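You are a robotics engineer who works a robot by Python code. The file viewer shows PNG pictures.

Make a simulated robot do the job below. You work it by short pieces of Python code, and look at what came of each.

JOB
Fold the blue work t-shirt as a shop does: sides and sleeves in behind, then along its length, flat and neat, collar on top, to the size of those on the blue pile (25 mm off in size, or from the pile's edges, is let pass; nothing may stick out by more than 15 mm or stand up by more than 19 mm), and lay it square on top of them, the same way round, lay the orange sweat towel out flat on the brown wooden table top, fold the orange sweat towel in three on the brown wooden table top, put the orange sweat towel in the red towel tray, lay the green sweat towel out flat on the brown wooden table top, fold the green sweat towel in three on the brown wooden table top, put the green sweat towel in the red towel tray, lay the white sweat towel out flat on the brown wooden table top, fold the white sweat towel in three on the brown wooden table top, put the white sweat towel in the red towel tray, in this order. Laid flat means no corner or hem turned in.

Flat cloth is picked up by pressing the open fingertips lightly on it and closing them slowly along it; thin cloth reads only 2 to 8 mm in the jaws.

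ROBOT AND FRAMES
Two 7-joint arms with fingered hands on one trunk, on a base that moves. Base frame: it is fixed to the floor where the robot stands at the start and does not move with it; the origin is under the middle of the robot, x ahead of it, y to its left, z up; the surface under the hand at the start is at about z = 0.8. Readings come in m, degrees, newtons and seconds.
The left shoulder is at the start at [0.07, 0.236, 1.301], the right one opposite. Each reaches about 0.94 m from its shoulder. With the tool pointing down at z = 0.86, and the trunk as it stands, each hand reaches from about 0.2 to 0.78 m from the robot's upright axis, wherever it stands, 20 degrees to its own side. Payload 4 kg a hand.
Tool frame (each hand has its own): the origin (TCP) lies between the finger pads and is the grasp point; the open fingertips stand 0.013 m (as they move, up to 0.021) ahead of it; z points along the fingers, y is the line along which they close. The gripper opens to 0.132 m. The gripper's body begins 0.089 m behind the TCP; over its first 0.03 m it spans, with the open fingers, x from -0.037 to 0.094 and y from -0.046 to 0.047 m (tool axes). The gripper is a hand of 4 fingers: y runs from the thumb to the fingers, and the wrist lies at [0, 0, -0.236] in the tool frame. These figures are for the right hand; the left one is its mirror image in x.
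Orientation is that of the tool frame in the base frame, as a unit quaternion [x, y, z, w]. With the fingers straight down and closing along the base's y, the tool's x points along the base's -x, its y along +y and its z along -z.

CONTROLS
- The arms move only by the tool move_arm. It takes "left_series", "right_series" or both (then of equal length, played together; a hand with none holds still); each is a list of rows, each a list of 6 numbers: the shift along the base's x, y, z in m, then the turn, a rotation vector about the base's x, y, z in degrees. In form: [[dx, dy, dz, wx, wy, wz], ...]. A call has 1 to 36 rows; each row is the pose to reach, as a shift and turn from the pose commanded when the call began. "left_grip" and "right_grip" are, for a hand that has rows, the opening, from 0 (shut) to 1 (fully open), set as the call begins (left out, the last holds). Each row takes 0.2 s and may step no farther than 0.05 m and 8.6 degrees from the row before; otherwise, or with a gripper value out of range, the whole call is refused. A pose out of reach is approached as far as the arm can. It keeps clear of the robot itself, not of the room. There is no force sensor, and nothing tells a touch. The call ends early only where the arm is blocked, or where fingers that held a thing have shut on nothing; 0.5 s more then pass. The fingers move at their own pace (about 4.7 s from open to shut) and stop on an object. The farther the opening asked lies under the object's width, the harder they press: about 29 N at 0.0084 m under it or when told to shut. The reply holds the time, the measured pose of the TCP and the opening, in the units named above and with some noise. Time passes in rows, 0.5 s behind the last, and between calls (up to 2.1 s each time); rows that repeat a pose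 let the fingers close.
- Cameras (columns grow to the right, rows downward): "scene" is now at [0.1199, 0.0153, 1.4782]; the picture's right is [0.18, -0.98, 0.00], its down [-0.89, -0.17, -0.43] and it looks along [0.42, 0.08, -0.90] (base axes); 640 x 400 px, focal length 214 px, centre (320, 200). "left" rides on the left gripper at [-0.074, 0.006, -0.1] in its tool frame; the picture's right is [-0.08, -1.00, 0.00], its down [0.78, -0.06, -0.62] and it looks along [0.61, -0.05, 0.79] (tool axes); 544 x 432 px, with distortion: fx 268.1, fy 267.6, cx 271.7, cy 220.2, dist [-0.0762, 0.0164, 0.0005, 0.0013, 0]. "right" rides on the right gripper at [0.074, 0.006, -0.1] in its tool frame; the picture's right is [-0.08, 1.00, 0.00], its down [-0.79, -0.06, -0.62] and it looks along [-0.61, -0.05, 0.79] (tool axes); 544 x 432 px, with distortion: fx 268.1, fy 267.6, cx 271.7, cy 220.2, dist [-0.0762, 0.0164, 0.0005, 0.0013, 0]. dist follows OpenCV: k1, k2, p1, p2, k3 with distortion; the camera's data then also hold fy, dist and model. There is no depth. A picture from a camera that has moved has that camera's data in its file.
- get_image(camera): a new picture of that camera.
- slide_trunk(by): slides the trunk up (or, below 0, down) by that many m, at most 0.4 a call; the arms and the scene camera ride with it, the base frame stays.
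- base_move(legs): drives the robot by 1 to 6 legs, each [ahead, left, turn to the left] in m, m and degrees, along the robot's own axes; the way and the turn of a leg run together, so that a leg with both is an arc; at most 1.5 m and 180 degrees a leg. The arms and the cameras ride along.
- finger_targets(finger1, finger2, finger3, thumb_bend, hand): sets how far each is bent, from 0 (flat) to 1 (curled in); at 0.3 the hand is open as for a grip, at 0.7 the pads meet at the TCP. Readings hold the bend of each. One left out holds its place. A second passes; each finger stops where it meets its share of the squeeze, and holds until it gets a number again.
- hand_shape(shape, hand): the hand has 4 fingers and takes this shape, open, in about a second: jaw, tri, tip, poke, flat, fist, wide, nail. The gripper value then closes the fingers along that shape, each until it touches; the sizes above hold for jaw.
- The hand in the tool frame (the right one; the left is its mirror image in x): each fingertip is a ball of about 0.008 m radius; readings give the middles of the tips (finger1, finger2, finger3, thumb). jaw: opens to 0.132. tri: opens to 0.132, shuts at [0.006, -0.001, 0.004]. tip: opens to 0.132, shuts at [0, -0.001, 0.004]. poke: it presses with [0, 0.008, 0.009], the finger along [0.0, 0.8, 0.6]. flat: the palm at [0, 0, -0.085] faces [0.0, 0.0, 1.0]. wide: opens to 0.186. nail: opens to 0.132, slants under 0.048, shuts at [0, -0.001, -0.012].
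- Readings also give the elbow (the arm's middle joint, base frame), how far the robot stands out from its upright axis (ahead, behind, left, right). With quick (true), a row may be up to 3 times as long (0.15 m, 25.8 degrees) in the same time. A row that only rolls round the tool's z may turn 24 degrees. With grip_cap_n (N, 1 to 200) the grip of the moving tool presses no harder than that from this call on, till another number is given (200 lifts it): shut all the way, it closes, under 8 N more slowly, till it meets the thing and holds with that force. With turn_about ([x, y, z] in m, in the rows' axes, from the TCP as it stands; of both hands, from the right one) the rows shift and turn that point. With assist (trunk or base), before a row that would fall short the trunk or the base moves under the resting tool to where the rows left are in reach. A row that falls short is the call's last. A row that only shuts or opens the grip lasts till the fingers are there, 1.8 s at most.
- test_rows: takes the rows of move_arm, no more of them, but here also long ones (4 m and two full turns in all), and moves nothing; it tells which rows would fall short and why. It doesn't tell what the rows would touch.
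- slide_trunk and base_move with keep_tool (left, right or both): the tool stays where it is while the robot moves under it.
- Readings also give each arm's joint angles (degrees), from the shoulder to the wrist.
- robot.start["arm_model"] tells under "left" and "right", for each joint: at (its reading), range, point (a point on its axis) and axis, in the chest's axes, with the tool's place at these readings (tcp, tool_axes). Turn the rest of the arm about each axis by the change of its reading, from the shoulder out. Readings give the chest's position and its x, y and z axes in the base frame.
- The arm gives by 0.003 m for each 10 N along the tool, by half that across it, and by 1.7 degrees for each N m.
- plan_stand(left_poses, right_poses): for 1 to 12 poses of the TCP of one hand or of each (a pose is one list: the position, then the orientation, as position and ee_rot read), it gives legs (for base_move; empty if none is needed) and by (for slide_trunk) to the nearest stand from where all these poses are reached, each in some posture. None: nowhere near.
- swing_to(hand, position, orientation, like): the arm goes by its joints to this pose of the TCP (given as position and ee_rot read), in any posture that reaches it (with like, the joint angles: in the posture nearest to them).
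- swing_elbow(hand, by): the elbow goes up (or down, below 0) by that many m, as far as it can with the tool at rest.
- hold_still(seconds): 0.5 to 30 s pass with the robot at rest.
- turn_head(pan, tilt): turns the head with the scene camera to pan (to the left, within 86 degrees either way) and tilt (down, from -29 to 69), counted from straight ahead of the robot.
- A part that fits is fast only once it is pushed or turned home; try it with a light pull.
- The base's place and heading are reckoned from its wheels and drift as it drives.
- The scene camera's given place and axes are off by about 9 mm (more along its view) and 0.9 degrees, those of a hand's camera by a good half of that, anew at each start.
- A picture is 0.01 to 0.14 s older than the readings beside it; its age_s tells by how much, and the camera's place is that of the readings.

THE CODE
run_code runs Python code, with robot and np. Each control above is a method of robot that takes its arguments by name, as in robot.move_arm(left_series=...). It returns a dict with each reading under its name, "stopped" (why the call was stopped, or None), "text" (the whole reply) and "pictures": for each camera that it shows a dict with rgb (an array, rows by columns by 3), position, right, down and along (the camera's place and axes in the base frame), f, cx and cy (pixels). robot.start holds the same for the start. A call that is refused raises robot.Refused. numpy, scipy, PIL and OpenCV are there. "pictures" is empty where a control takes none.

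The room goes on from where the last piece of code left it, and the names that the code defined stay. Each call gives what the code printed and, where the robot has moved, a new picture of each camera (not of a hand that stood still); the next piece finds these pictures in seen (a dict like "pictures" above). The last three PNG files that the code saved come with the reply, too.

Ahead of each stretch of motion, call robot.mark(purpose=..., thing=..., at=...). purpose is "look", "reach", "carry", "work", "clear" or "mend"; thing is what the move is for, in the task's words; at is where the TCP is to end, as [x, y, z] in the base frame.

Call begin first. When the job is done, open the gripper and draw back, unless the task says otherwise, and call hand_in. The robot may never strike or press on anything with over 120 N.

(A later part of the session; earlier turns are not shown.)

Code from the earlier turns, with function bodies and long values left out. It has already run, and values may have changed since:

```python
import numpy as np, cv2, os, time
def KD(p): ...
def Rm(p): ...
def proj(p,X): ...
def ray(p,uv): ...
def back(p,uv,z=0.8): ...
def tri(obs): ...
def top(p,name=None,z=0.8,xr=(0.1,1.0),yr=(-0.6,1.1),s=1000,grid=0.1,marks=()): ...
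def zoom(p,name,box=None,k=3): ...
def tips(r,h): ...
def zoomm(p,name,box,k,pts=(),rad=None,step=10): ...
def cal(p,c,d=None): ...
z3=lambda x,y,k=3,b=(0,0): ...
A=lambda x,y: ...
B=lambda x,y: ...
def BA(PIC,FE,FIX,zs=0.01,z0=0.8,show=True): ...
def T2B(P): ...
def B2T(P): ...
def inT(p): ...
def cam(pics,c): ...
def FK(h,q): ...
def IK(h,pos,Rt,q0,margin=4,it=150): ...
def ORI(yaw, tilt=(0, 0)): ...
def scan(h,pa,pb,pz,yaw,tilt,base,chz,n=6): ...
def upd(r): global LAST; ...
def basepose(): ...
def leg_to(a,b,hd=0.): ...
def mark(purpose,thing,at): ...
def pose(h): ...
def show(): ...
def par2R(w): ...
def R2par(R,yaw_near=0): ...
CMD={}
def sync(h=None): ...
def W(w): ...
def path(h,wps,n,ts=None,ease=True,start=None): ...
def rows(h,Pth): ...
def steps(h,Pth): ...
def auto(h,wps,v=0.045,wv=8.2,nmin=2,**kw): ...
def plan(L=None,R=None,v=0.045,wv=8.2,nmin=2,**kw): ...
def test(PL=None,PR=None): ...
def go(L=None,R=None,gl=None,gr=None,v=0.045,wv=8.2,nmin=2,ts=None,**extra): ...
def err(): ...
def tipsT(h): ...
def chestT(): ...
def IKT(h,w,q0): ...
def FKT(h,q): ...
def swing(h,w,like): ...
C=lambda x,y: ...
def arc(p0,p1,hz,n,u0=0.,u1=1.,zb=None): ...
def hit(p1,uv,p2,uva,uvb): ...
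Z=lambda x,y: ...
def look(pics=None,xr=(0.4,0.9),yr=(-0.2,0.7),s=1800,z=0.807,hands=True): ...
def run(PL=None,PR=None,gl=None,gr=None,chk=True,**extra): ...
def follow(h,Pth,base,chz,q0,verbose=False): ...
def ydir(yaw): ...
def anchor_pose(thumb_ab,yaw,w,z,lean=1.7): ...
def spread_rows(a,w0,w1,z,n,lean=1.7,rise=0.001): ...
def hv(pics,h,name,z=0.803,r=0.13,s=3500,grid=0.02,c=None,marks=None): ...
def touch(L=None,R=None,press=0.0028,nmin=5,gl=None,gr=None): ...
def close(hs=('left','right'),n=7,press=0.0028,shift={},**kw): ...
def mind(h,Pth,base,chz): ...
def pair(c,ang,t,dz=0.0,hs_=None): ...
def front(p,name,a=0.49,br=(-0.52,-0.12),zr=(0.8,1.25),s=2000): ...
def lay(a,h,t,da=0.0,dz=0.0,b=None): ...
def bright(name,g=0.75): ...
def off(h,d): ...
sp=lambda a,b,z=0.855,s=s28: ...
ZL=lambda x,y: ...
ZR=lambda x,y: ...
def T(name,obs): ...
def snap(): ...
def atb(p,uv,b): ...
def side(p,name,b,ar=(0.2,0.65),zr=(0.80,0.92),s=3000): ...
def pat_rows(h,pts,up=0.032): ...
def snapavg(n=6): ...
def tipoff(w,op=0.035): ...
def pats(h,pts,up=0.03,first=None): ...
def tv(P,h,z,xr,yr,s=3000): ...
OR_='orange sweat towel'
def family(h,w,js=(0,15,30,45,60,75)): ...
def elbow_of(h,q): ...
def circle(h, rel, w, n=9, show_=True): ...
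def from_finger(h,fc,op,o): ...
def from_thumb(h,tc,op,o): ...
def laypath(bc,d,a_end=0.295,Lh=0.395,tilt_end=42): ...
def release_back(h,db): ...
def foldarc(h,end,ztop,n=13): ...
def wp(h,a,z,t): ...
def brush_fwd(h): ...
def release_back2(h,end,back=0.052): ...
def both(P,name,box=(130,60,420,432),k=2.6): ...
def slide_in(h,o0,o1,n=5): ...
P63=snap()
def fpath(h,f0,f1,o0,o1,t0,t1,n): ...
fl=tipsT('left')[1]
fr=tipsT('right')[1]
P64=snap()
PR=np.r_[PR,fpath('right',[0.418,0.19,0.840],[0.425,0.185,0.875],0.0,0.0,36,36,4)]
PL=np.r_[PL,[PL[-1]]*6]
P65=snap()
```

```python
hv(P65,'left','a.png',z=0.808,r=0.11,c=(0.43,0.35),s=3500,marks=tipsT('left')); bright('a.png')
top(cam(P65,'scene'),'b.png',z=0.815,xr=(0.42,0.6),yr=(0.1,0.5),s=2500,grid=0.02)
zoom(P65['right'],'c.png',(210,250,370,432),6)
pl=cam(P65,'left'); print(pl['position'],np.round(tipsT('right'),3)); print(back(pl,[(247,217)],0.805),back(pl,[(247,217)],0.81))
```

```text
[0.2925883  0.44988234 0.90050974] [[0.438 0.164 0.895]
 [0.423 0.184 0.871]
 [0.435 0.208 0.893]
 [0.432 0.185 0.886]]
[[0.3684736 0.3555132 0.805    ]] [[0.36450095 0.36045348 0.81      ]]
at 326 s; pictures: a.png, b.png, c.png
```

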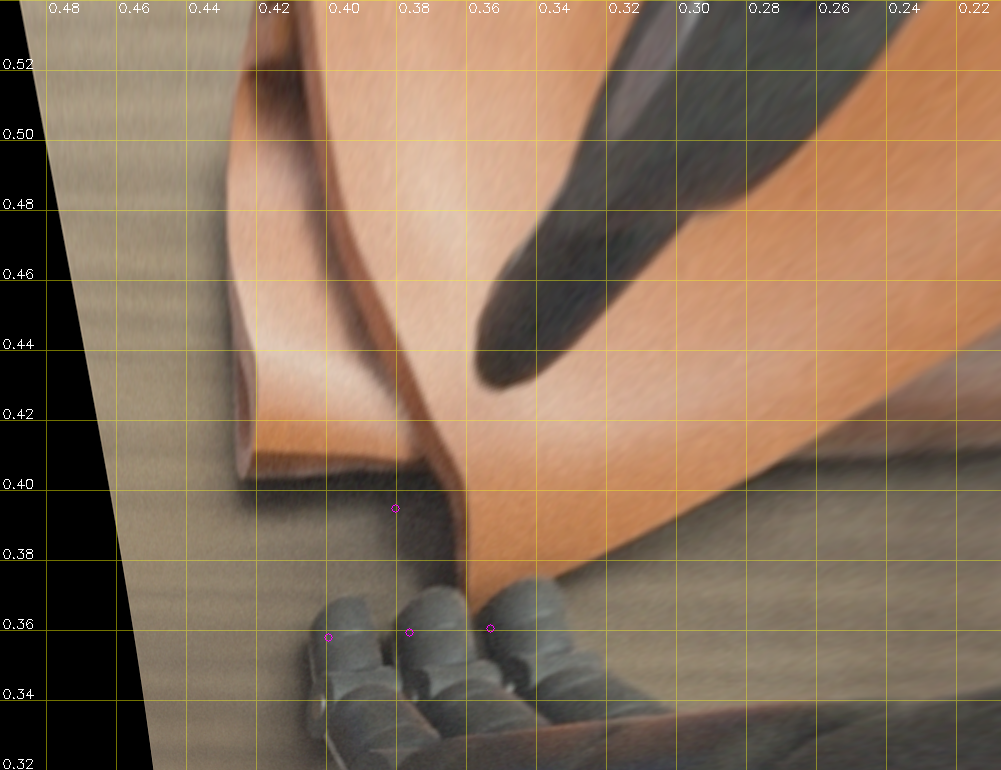

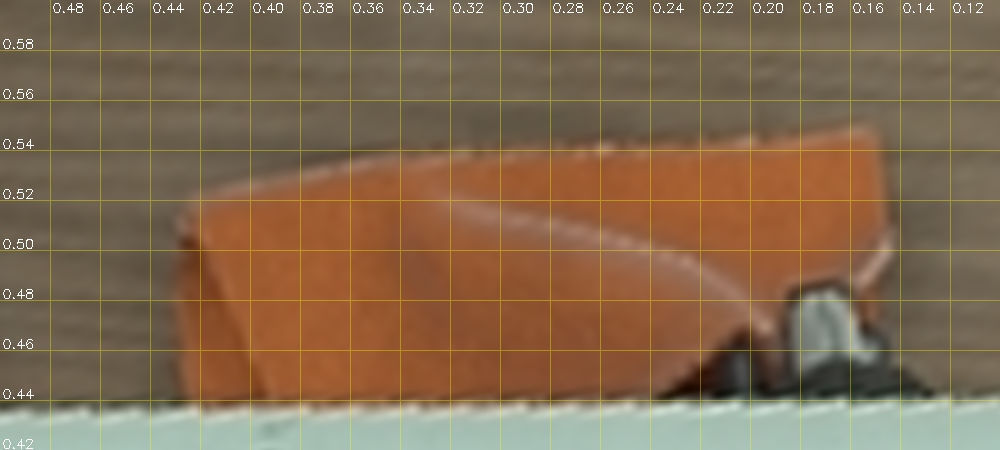

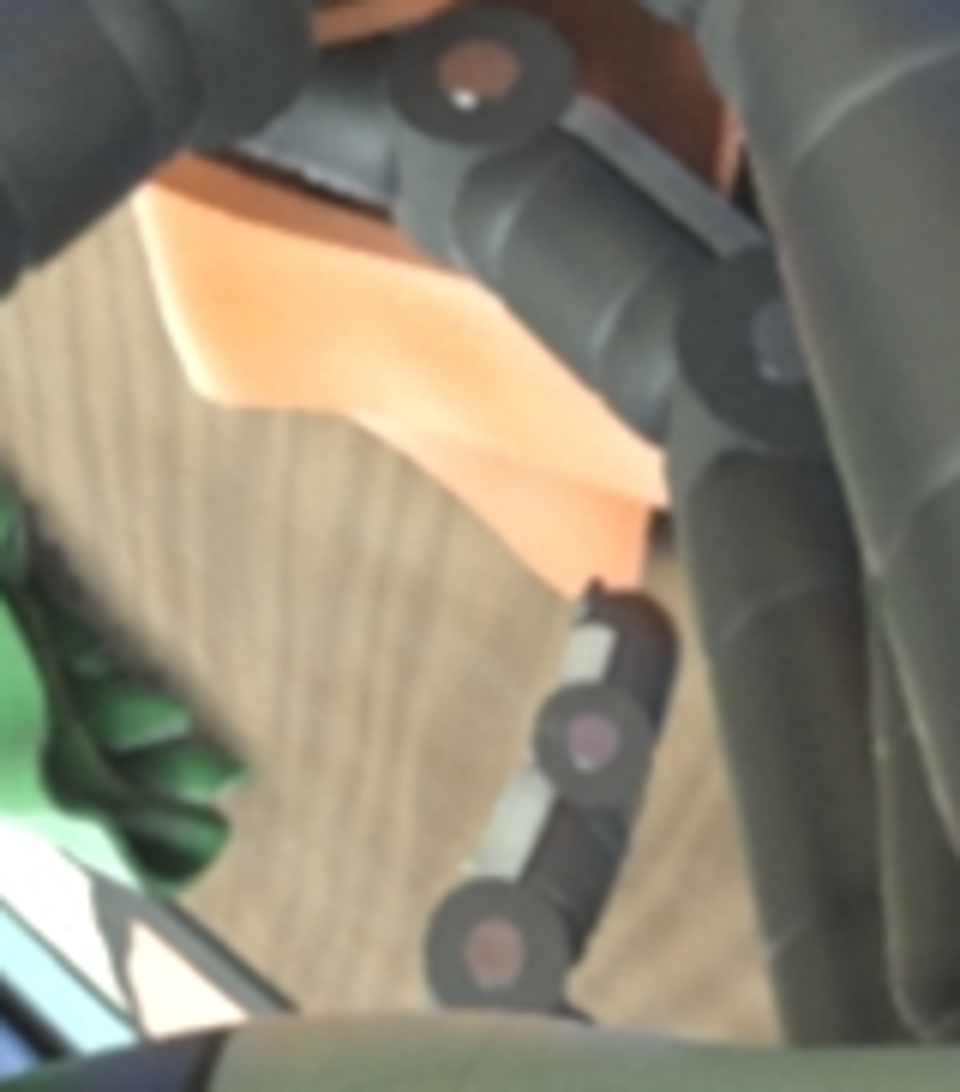

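```python
pts=[([0.352,0.368,0.8115],0.036,39),([0.347,0.348,0.812],0.042,40),([0.349,0.331,0.812],0.047,41),([0.36,0.328,0.8115],0.05,42),([0.375,0.329,0.8115],0.05,42),([0.389,0.331,0.812],0.05,42)]
PL=np.array([from_finger('left',f,op,[97,t,0]) for f,op,t in pts])
run(PL,None,gl=0.05); err()
P66=snap(); both(P66,'a.png',box=(100,40,460,432),k=2.2)
```

```text
left meas-cmd mm [ 0.3 -0.1  0.2] deg [-0.  -0.2  0.1] w 0.0497 bend [0.55, 0.55, 0.55, 0.55]
right meas-cmd mm [-1.  -0.8  0.8] deg [-0.1 -0.1  0. ] w 0.0 bend [0.79, 0.67, 0.79, 0.7]
at 328 s; pictures: scene, left, a.png
```

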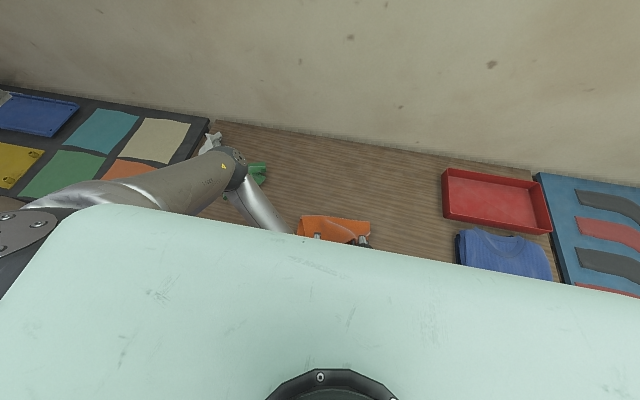

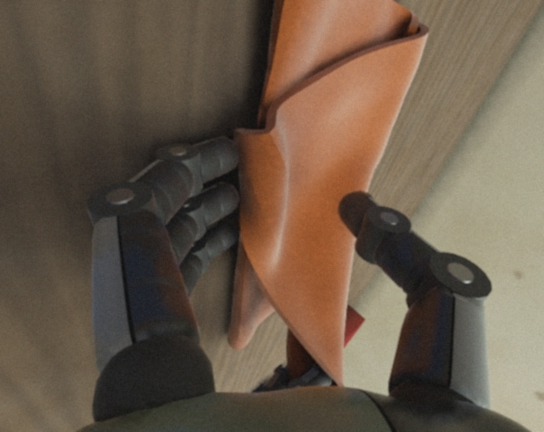

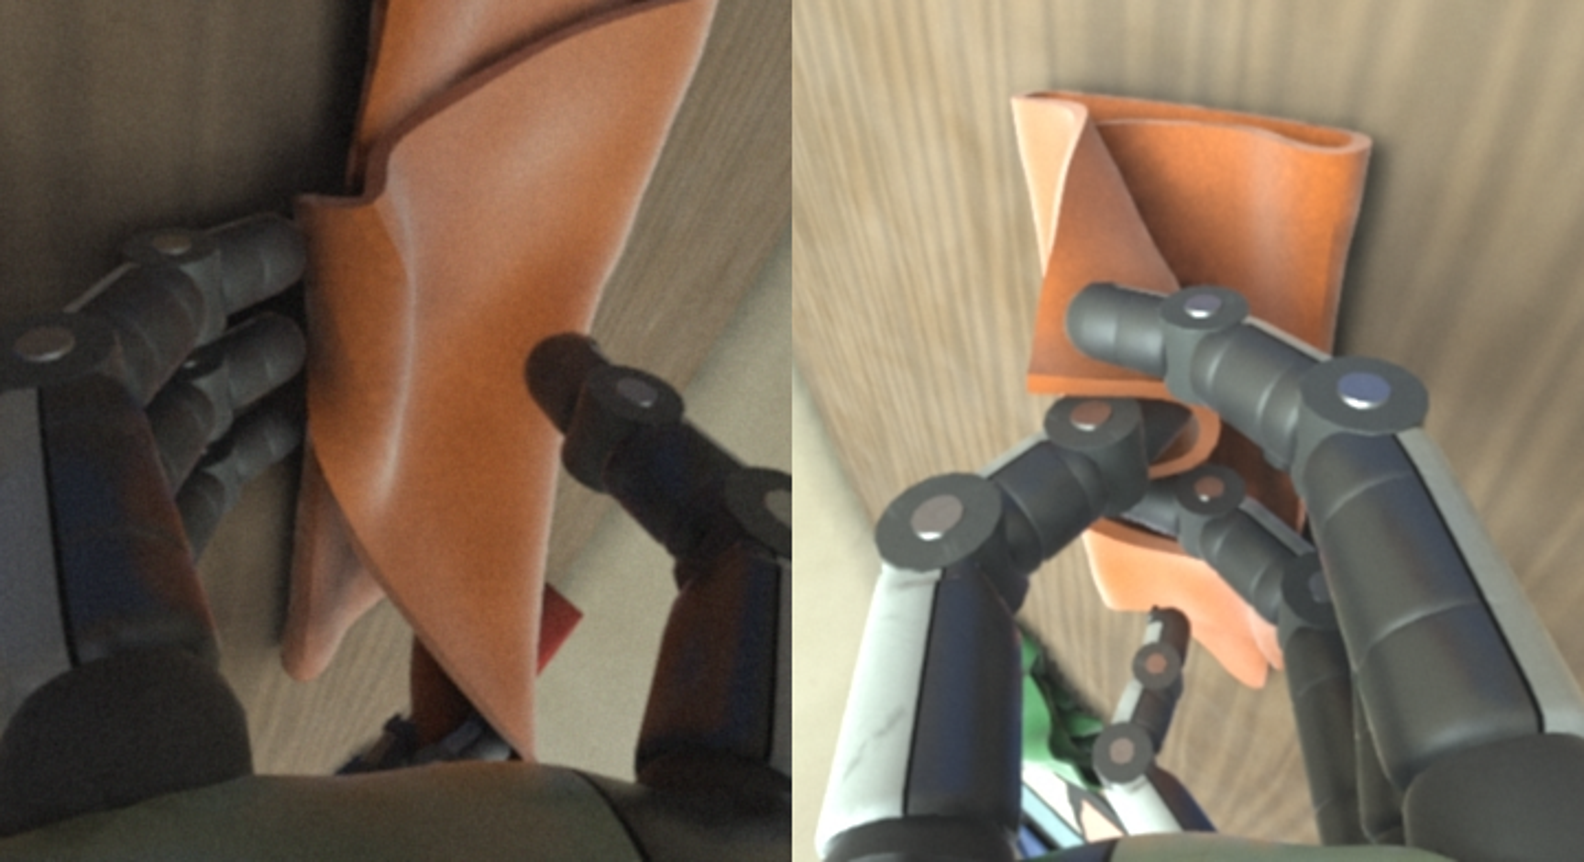

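```python
pts=[([0.372,0.329,0.812],97),([0.355,0.322,0.812],99),([0.35,0.308,0.812],102),([0.358,0.30,0.8115],104),([0.376,0.30,0.8115],104),([0.395,0.302,0.8115],104)]
PL=np.array([from_finger('left',f,0.05,[y,42,0]) for f,y in pts])
PR=np.array([off('right',np.array([-0.012,0,0.012])*min(1,(k+1)/3)) for k in range(6)])
run(PL,PR); err()
P67=snap(); both(P67,'a.png',box=(100,40,460,432),k=2.2)
```

```text
Traceback (most recent call last):
  File "code149", line 4, in <module>
    run(PL,PR); err()
    ~~~^^^^^^^
  File "code30", line 9, in run
    if not t.startswith('every row'): raise RuntimeError(t)
                                      ^^^^^^^^^^^^^^^^^^^^^
RuntimeError: right hand would fall short: row 2, 3, 4, 5, 6 (row 2: joint 5, 7 at its end (1 is at the shoulder); short by 0.005 m and 0.0 degrees; another posture of the arm reaches the last pose; with assist the robot looks for a place from which the rows are in reach)
left fingertips at the last pose, as now bent (base frame): [[0.309, 0.403, 0.808], [0.318, 0.382, 0.812], [0.327, 0.361, 0.815], [0.36, 0.408, 0.857]]
right fingertips at the last pose, as now bent (base frame): [[0.379, 0.254, 0.906], [0.361, 0.271, 0.883], [0.366, 0.298, 0.904], [0.369, 0.274, 0.897]]
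at 328 s; pictures: scene
```

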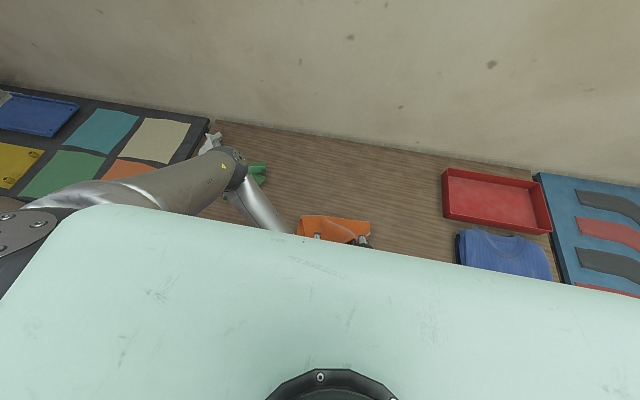

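```python
run(PL,None); err(); show()
P67=snap(); both(P67,'a.png',box=(100,40,460,432),k=2.2)
```

```text
left meas-cmd mm [-0.3 -0.9  0.8] deg [ 0.  -0.4  0. ] w 0.0497 bend [0.55, 0.55, 0.55, 0.55]
right meas-cmd mm [-1.4 -1.   0.9] deg [ 0.  -0.2 -0. ] w 0.0 bend [0.79, 0.67, 0.79, 0.7]
left [0.4152 0.309  0.8374] y [-0.72 -0.24 -0.65] z [ 0.67  0.   -0.74] w 0.0497 jaw [51.0, 8.0, -137.2, 102.8, -8.8, -91.0, -20.8] elb [0.43 0.55 1.21]
right [0.4271 0.1847 0.8846] y [-0.8  -0.09 -0.59] z [ 0.59 -0.   -0.81] w 0.0 jaw [4.4, 30.9, -90.4, 114.4, 80.5, -57.5, -172.9] elb [ 0.21 -0.1   1.14]
base [0.1136 0.2809 0.5572] chest 1.4476 t 329.4
at 329 s; pictures: scene, left, a.png
```

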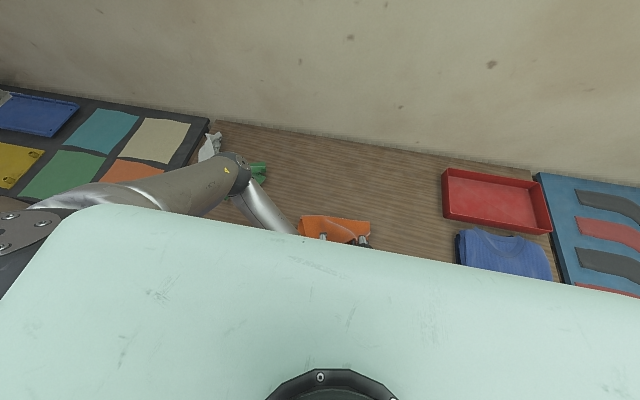

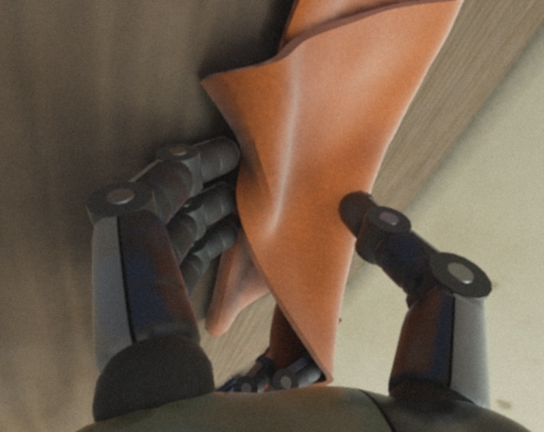

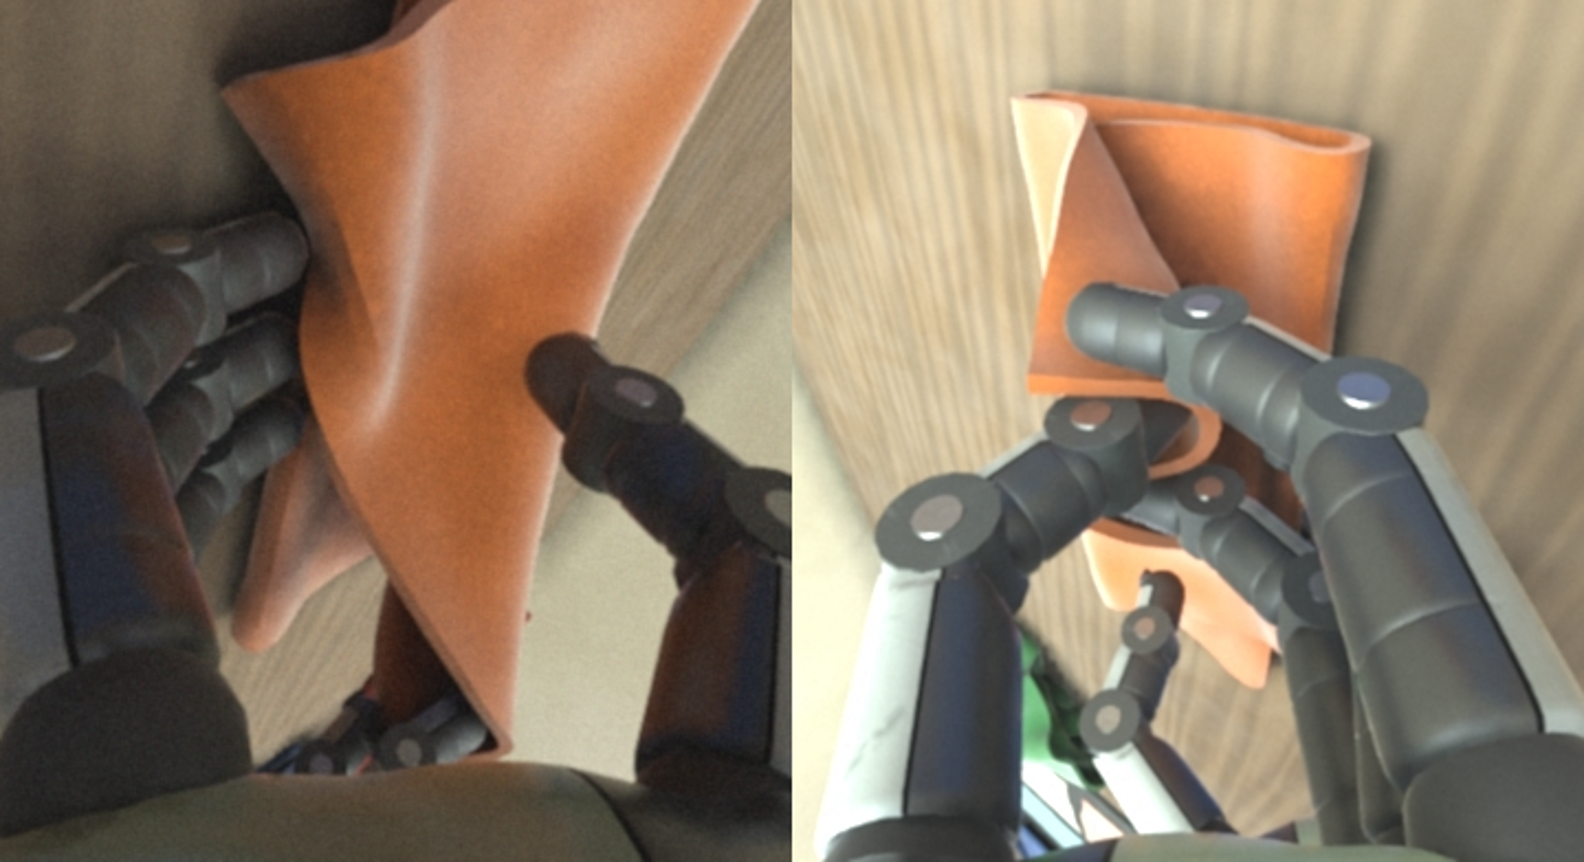

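```python
pts=[([0.397,0.302,0.819],110),([0.400,0.303,0.827],116),([0.406,0.304,0.835],121),([0.412,0.305,0.841],122)]
PL=np.array([from_finger('left',f,0.05,[y,42,0]) for f,y in pts])
run(PL,None); err()
P68=snap(); both(P68,'a.png',box=(100,0,460,432),k=2.2)
```

```text
left meas-cmd mm [-0.  -1.   0.8] deg [-0.1 -0.1  0.1] w 0.0497 bend [0.55, 0.55, 0.55, 0.55]
right meas-cmd mm [-1.  -0.9  0.8] deg [-0.1 -0.1  0. ] w 0.0 bend [0.79, 0.67, 0.79, 0.7]
at 331 s; pictures: scene, left, a.png
```

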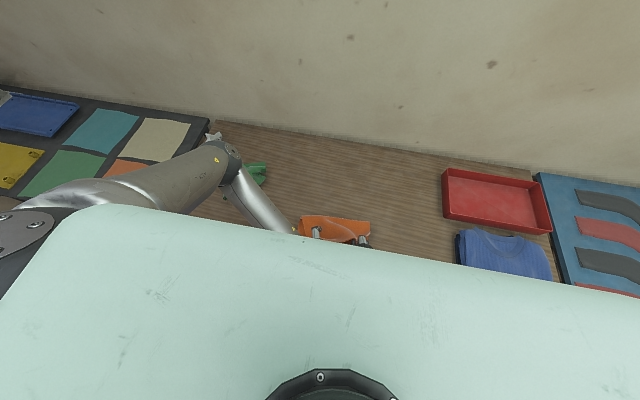

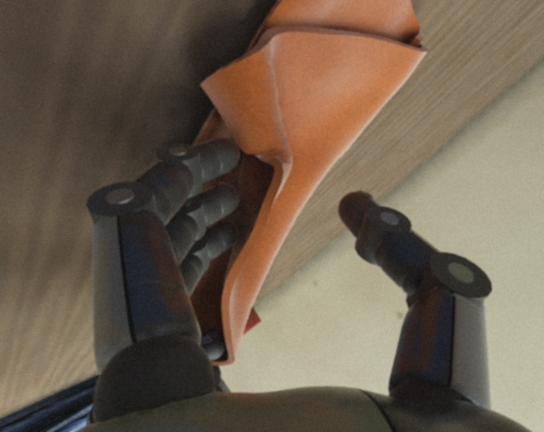

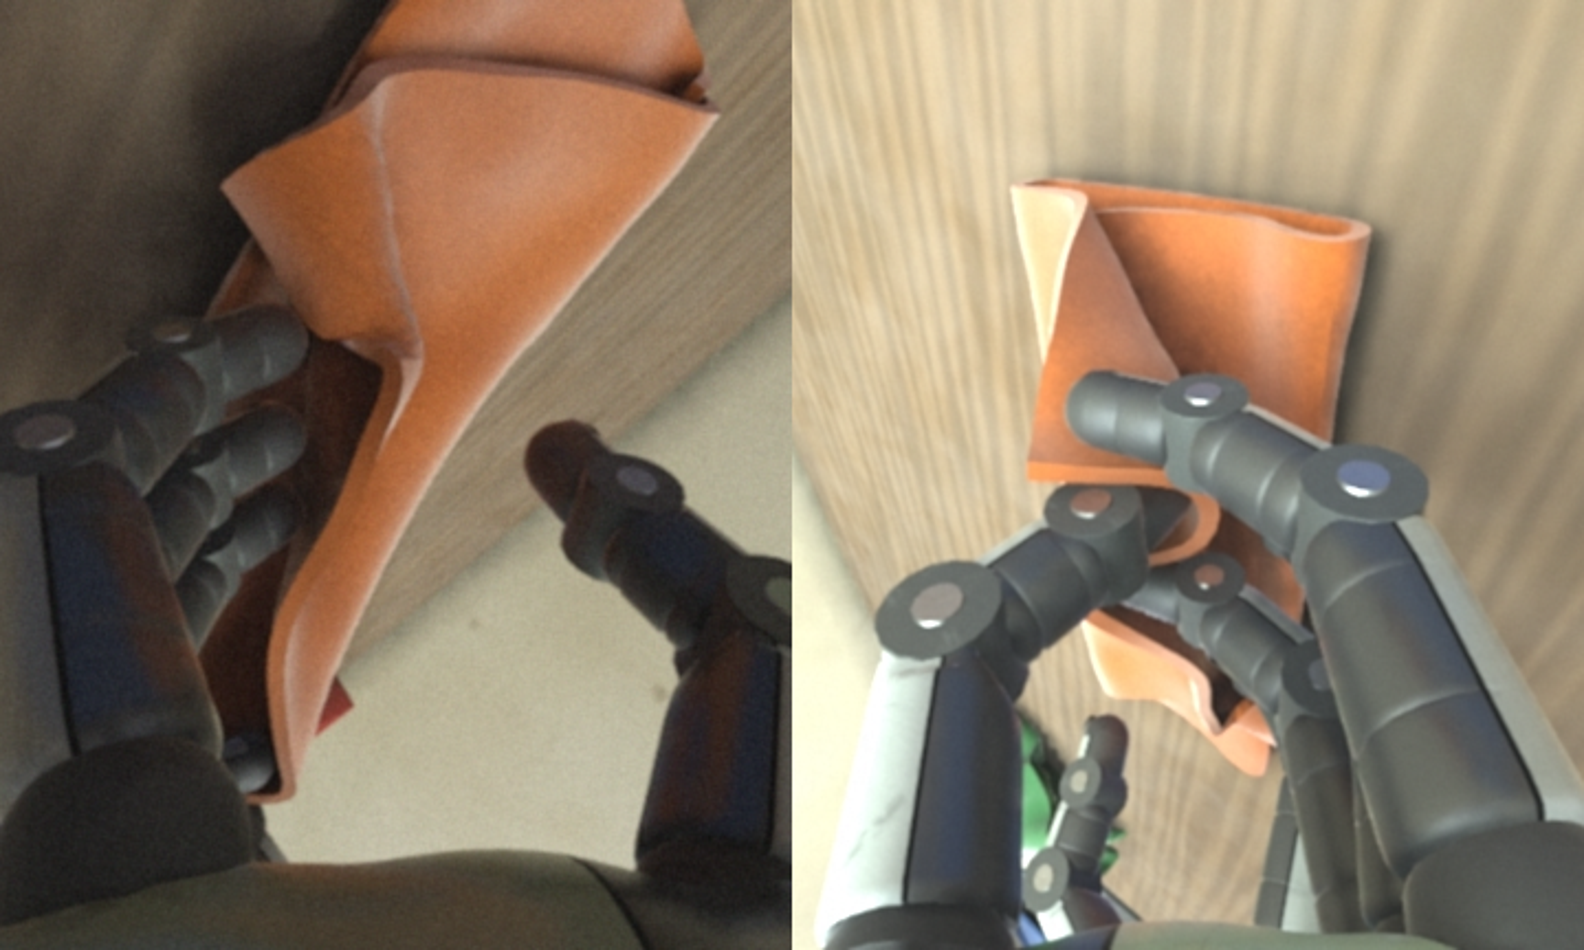

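```python
pl,pr=cam(P68,'left'),cam(P68,'right')
X,r=tri([(pl,(286,163)),(pr,(293,331))]); print(X,r)
p,R=pose('left'); print('tool',R.inv().apply(X-p)); print(np.round(tipsT('left'),3))
for uv,(a,b) in [((270,205),((280,303),(291,327)))]:
    Y=hit(pl,uv,pr,a,b); print(Y,R.inv().apply(Y-p))
zoom(P68['right'],'a.png',(210,260,350,400),7)
top(cam(P68,'scene'),'b.png',z=0.84,xr=(0.42,0.6),yr=(0.1,0.5),s=2500,grid=0.02)
```

```text
[0.4248469  0.33439529 0.84804179] [array([-2.5, -1.1]), array([-1.3,  0.6])]
tool [-0.01848497  0.00517352  0.00893232]
[[0.403 0.323 0.833]
 [0.412 0.304 0.842]
 [0.422 0.285 0.848]
 [0.453 0.34  0.881]]
[0.53569533 0.25061981 0.80441433] [0.0806534  0.0049528  0.11561218]
at 331 s; pictures: a.png, b.png
```

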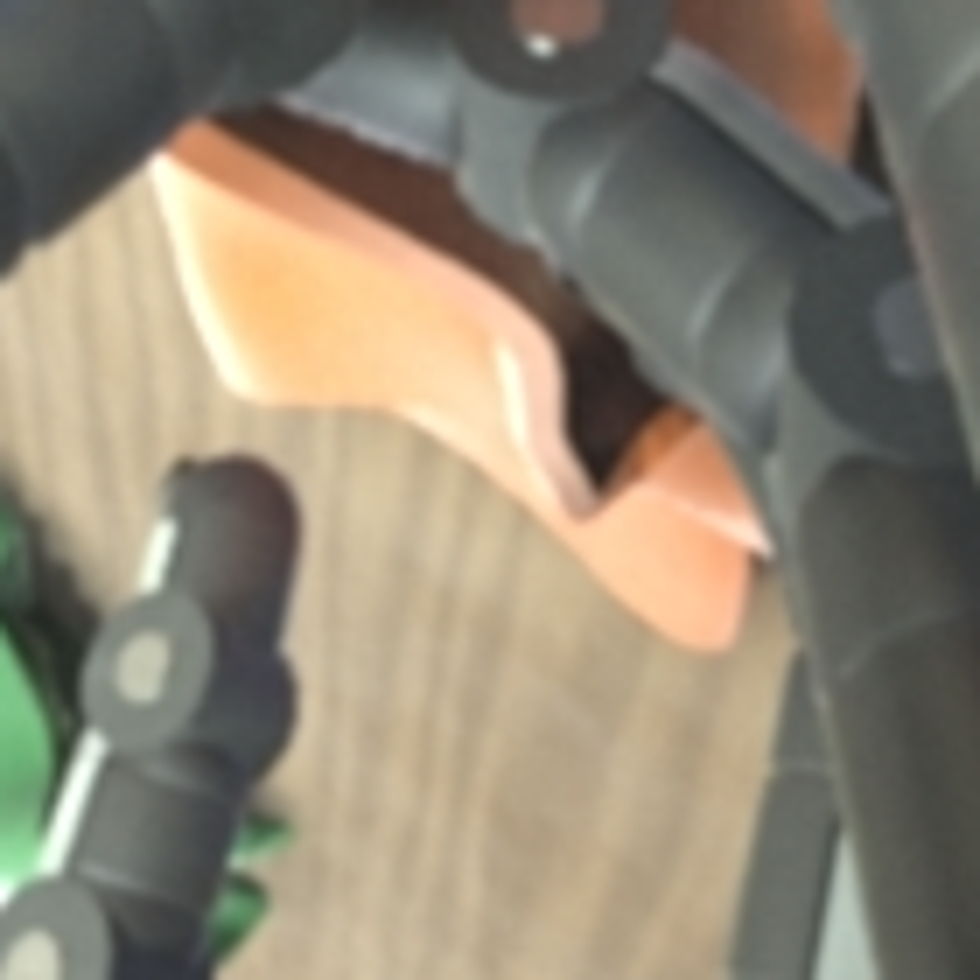

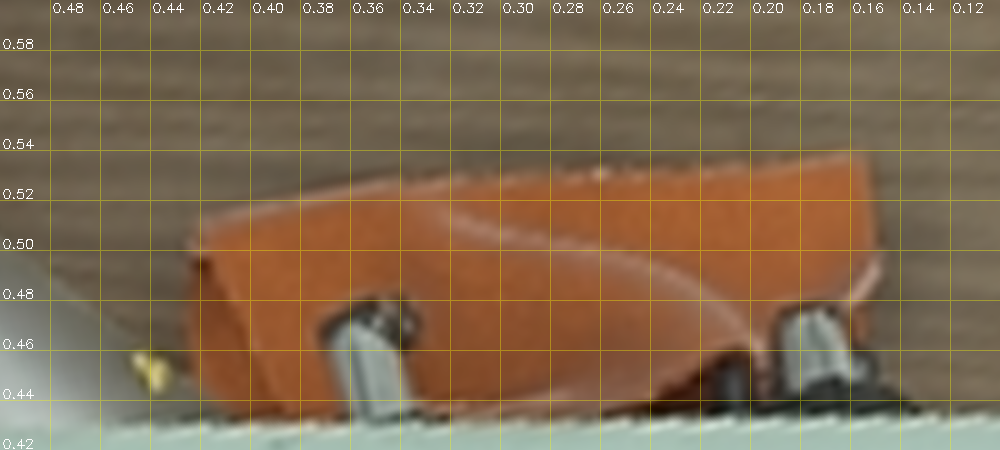

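```python
upd(robot.finger_targets(finger1=0.38,hand='left')); err(); print(np.round(tipsT('left'),3))
P69=snap(); both(P69,'a.png',box=(100,0,460,432),k=2.2)
```

```text
left meas-cmd mm [ 0.1 -0.9  0.6] deg [-0.1 -0.1  0.1] w 0.0819 bend [0.39, 0.55, 0.55, 0.55]
right meas-cmd mm [-1.2 -0.8  0.8] deg [ 0.1 -0.1 -0. ] w 0.0 bend [0.79, 0.67, 0.79, 0.7]
[[0.386 0.309 0.818]
 [0.412 0.304 0.842]
 [0.422 0.285 0.848]
 [0.453 0.34  0.881]]
at 332 s; pictures: scene, left, a.png
```

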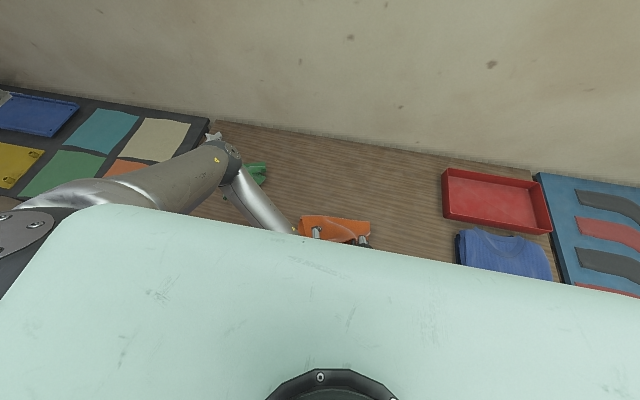

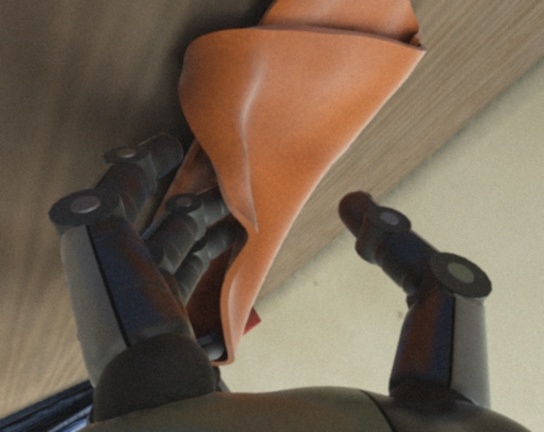

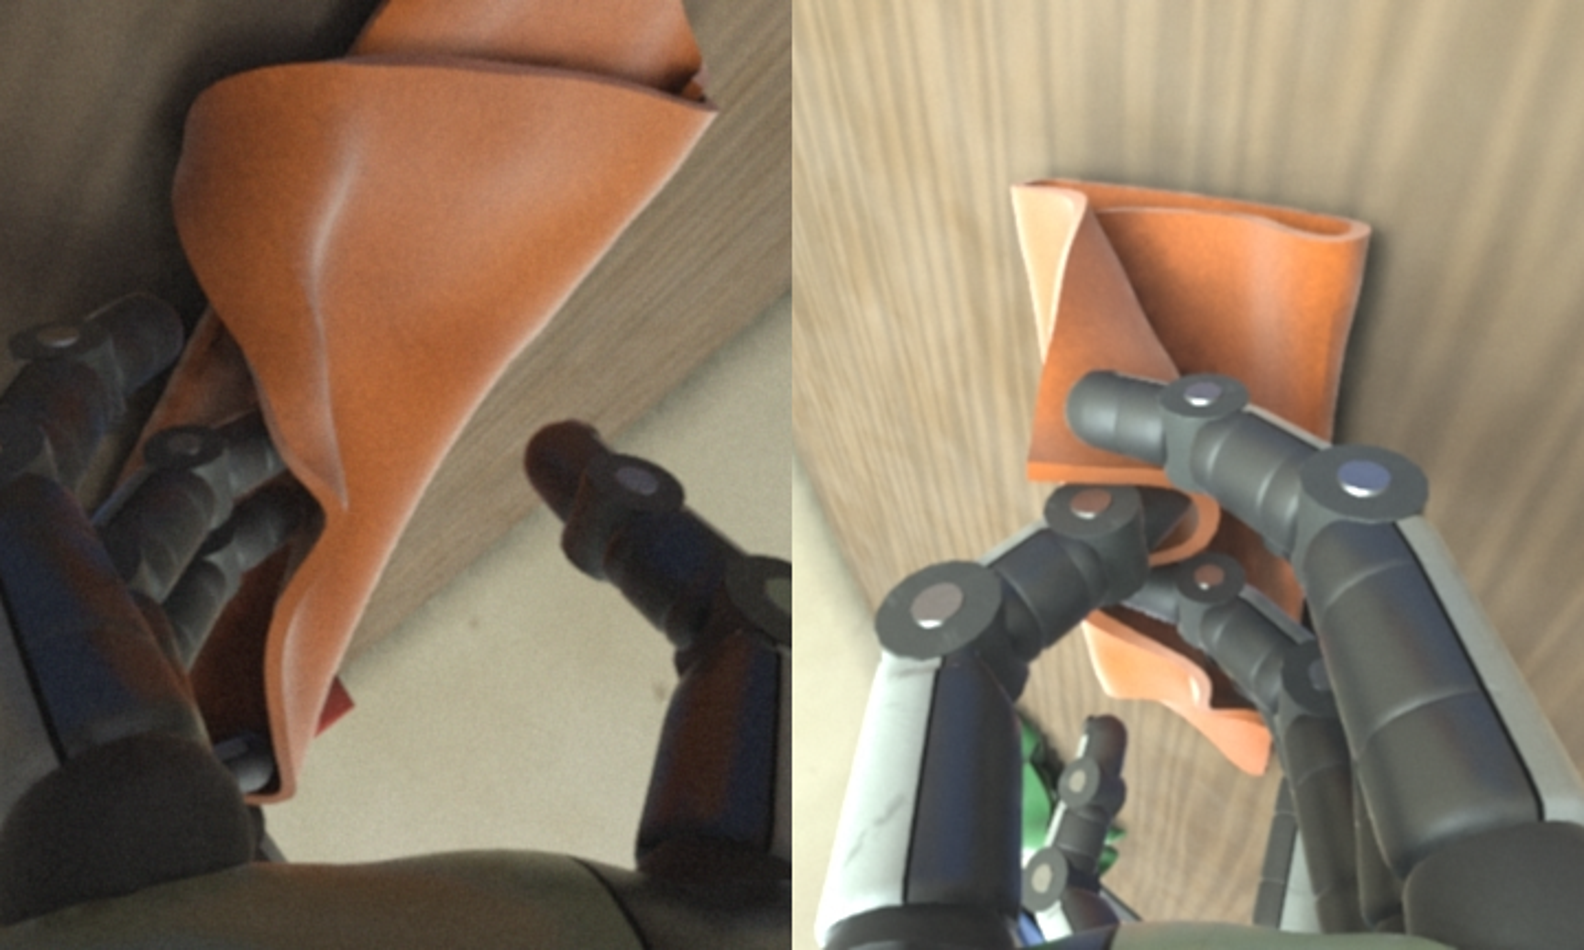

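```python
run(np.array([off('left',[0.004,0.003,-0.004]),off('left',[0.006,0.005,-0.005])]),None)
upd(robot.finger_targets(finger2=0.76,thumb_bend=0.76,hand='left')); err(); print(np.round(tipsT('left'),3))
P70=snap(); both(P70,'a.png',box=(100,0,460,432),k=2.2)
```

```text
left meas-cmd mm [ 0.1 -1.   0.2] deg [-0.1 -0.1  0.1] w 0.057 bend [0.38, 0.68, 0.55, 0.7]
right meas-cmd mm [-1.2 -0.8  0.8] deg [-0.1 -0.1  0. ] w 0.0 bend [0.79, 0.67, 0.79, 0.7]
[[0.391 0.314 0.812]
 [0.43  0.32  0.849]
 [0.428 0.29  0.843]
 [0.441 0.33  0.861]]
at 333 s; pictures: scene, left, a.png
```

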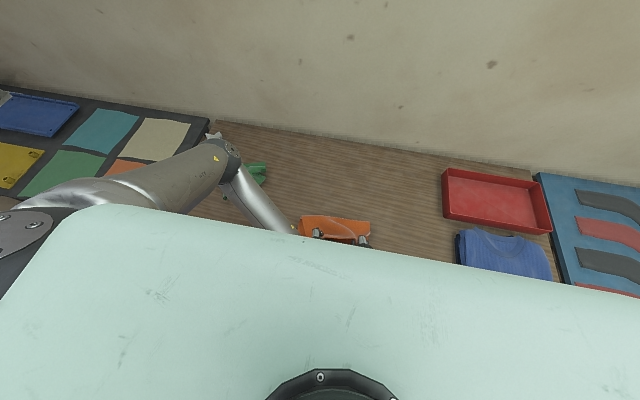

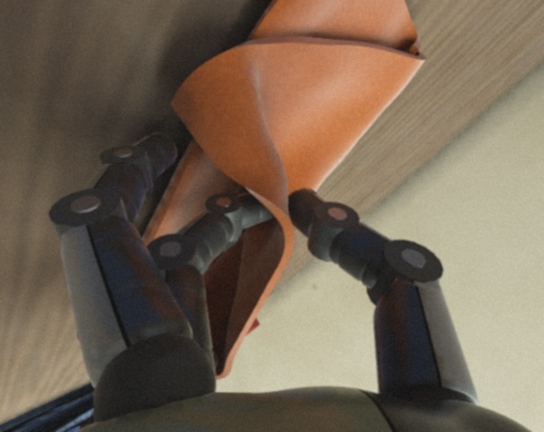

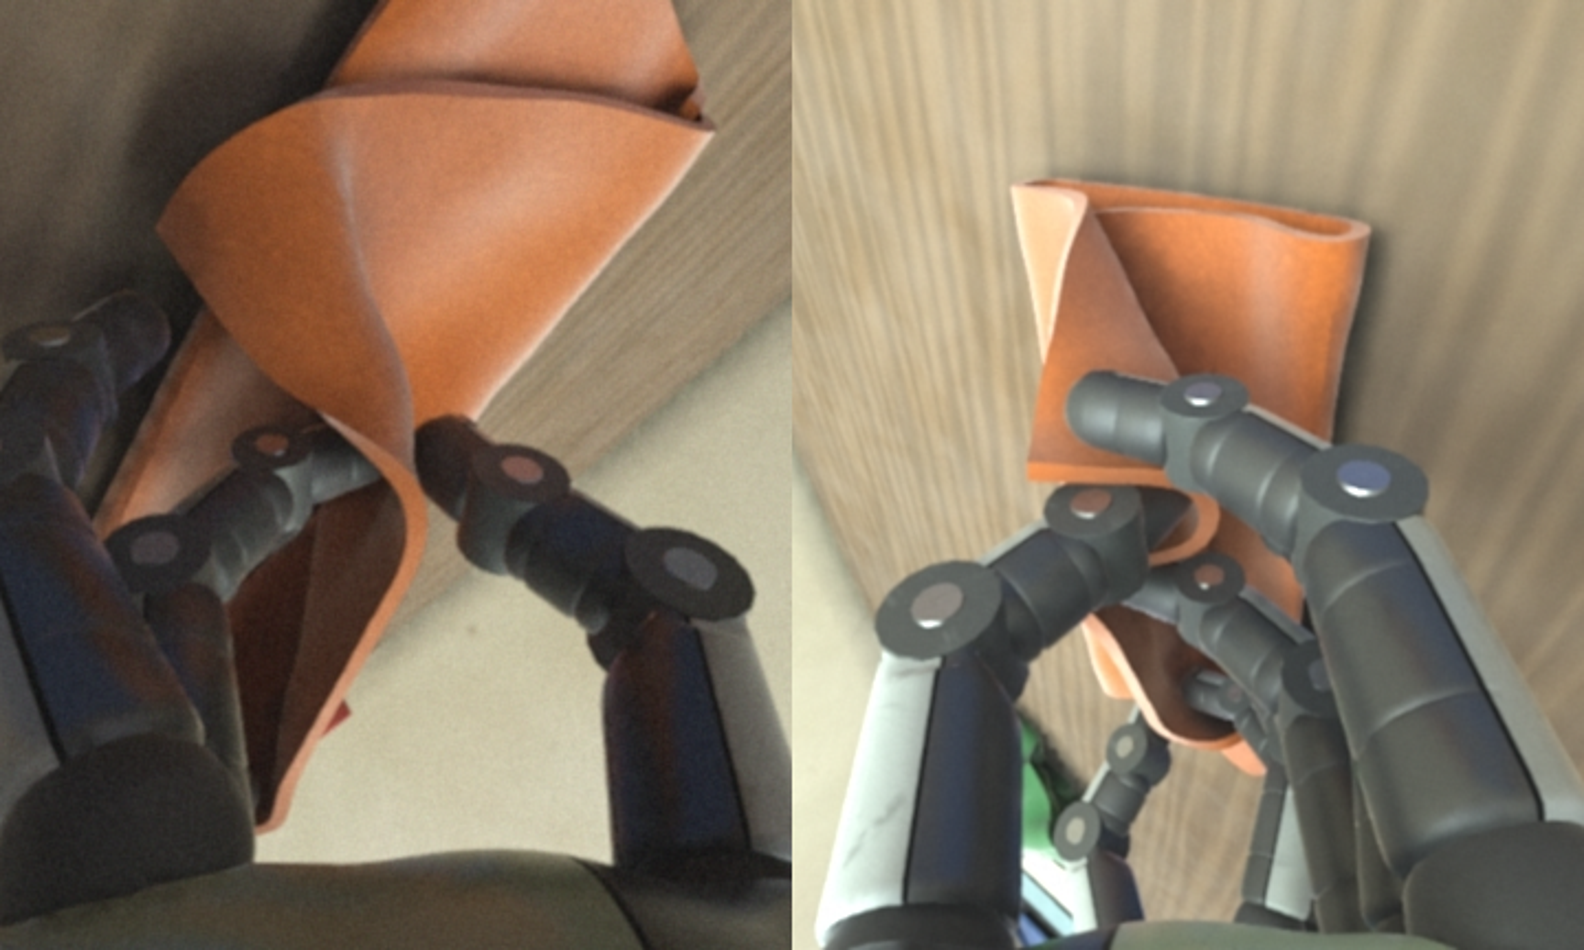

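```python
mark('mend',OR_,[0.585,0.195,0.9])
L=[[0.475,0.338,0.895,112,34,0],[0.54,0.355,0.92,100,24,0],[0.578,0.362,0.898,96,18,0]]
R=[[0.475,0.188,0.905,94,30,0],[0.552,0.193,0.92,93,22,0],[0.59,0.195,0.898,93,18,0]]
PL,PR=plan(L,R,v=0.03); run(PL,PR); err(); show()
P71=snap(); both(P71,'a.png',box=(60,0,544,432),k=1.7)
top(cam(P71,'scene'),'b.png',z=0.81,xr=(0.42,0.7),yr=(0.1,0.5),s=2500,grid=0.02)
```

```text
left meas-cmd mm [-1.3 -1.9 -1.5] deg [ 0.  -0.  -0.3] w 0.057 bend [0.38, 0.68, 0.55, 0.7]
right meas-cmd mm [-1.9  1.6  0.3] deg [0.2 0.2 0.6] w 0.0 bend [0.79, 0.67, 0.78, 0.71]
left [0.5767 0.3601 0.8965] y [-0.95 -0.1  -0.31] z [ 0.31 -0.   -0.95] w 0.057 fingers [9.3, 14.8, -33.5, 100.4, -54.4, -80.9, -84.9] elb [0.26 0.59 1.12]
right [0.5881 0.1966 0.8983] y [-0.95 -0.06 -0.31] z [ 0.31  0.01 -0.95] w 0.0 jaw [0.3, 10.7, -33.1, 103.8, 7.1, -83.1, -155.6] elb [ 0.21 -0.    1.1 ]
base [0.1136 0.2809 0.5572] chest 1.4481 t 335.6
at 336 s; pictures: scene, right, left, a.png, b.png
```

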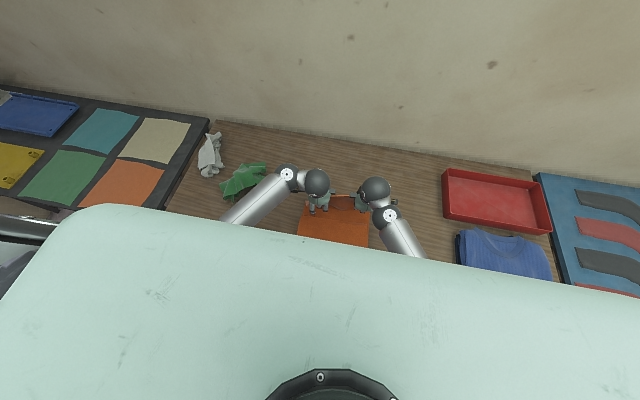

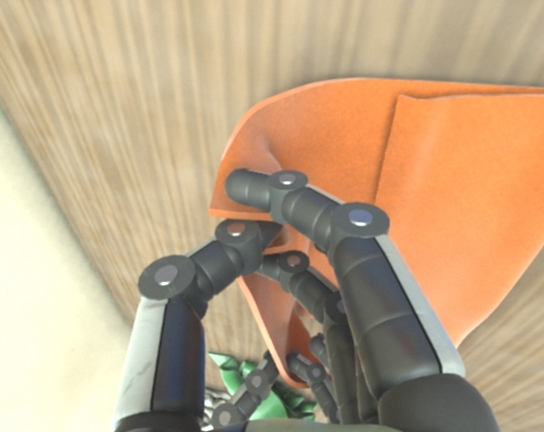

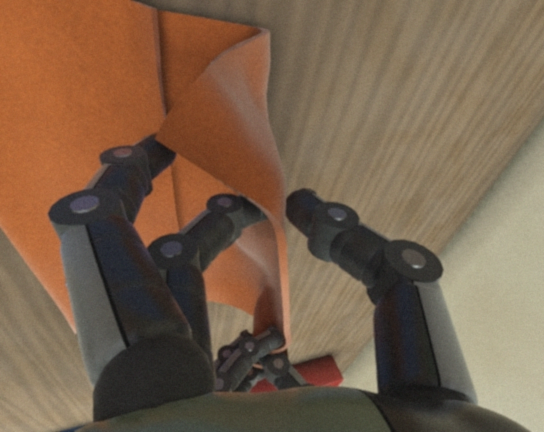

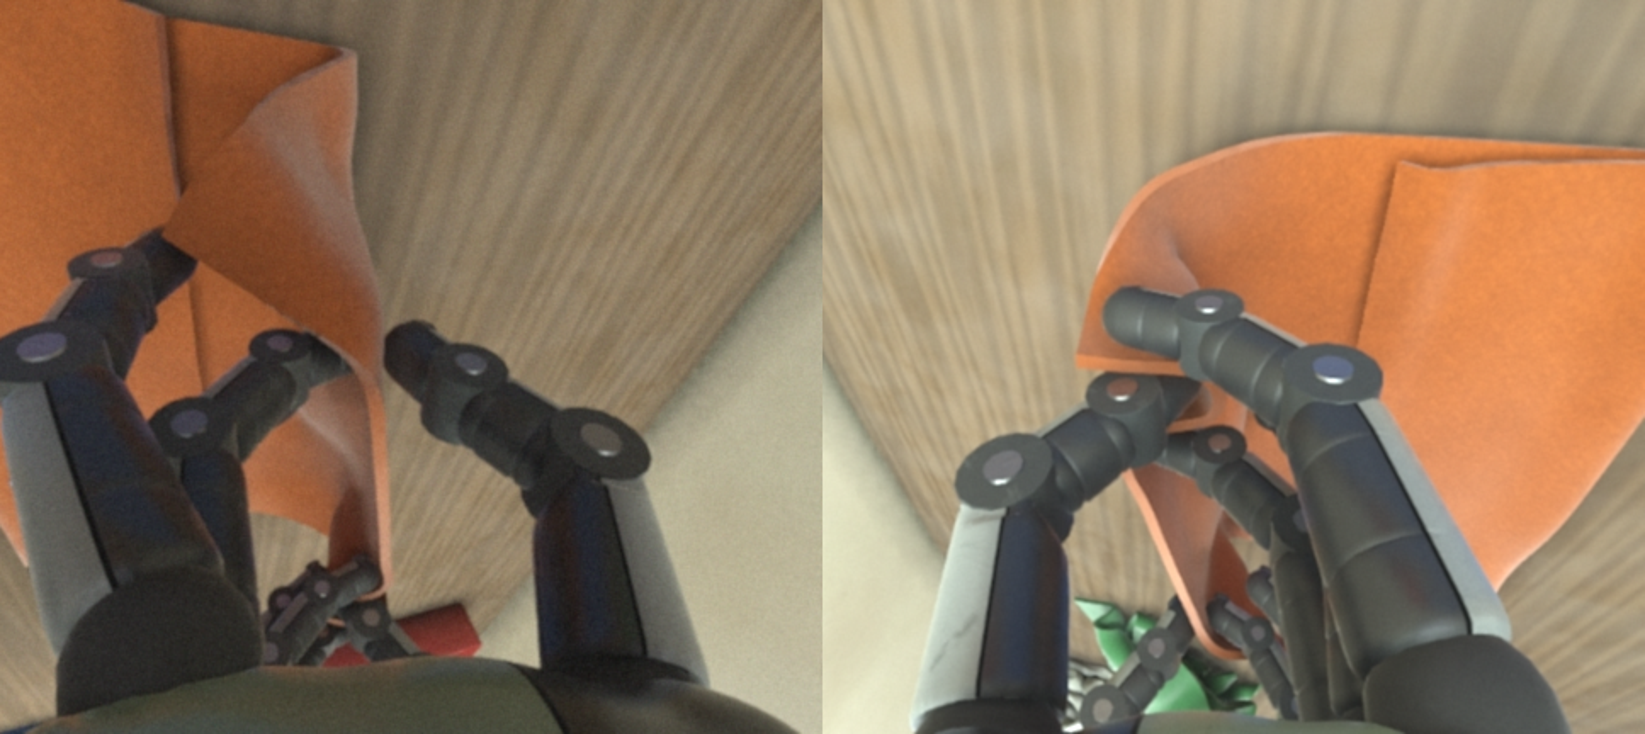

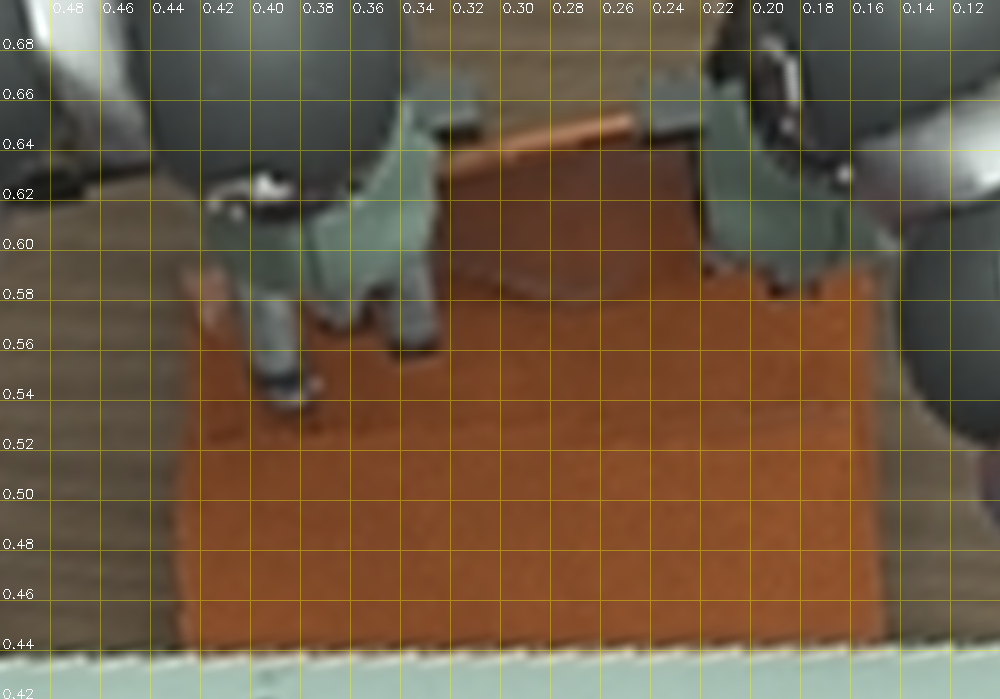

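```python
upd(robot.finger_targets(finger1=0.73,finger3=0.66,hand='left')); err()
P72=snap(); both(P72,'a.png',box=(60,0,544,432),k=1.7)
hv(P72,'left','b.png',z=0.812,r=0.13,c=(0.51,0.35),s=2500); hv(P72,'right','c.png',z=0.812,r=0.13,c=(0.51,0.21),s=2500)
```

```text
left meas-cmd mm [-1.5 -1.8 -1. ] deg [ 0.1  0.1 -0.4] w 0.0157 bend [0.67, 0.68, 0.66, 0.7]
right meas-cmd mm [-2.3  1.2  0. ] deg [0.1 0.1 0.5] w 0.0 bend [0.79, 0.67, 0.78, 0.71]
at 338 s; pictures: scene, left, a.png, b.png, c.png
```

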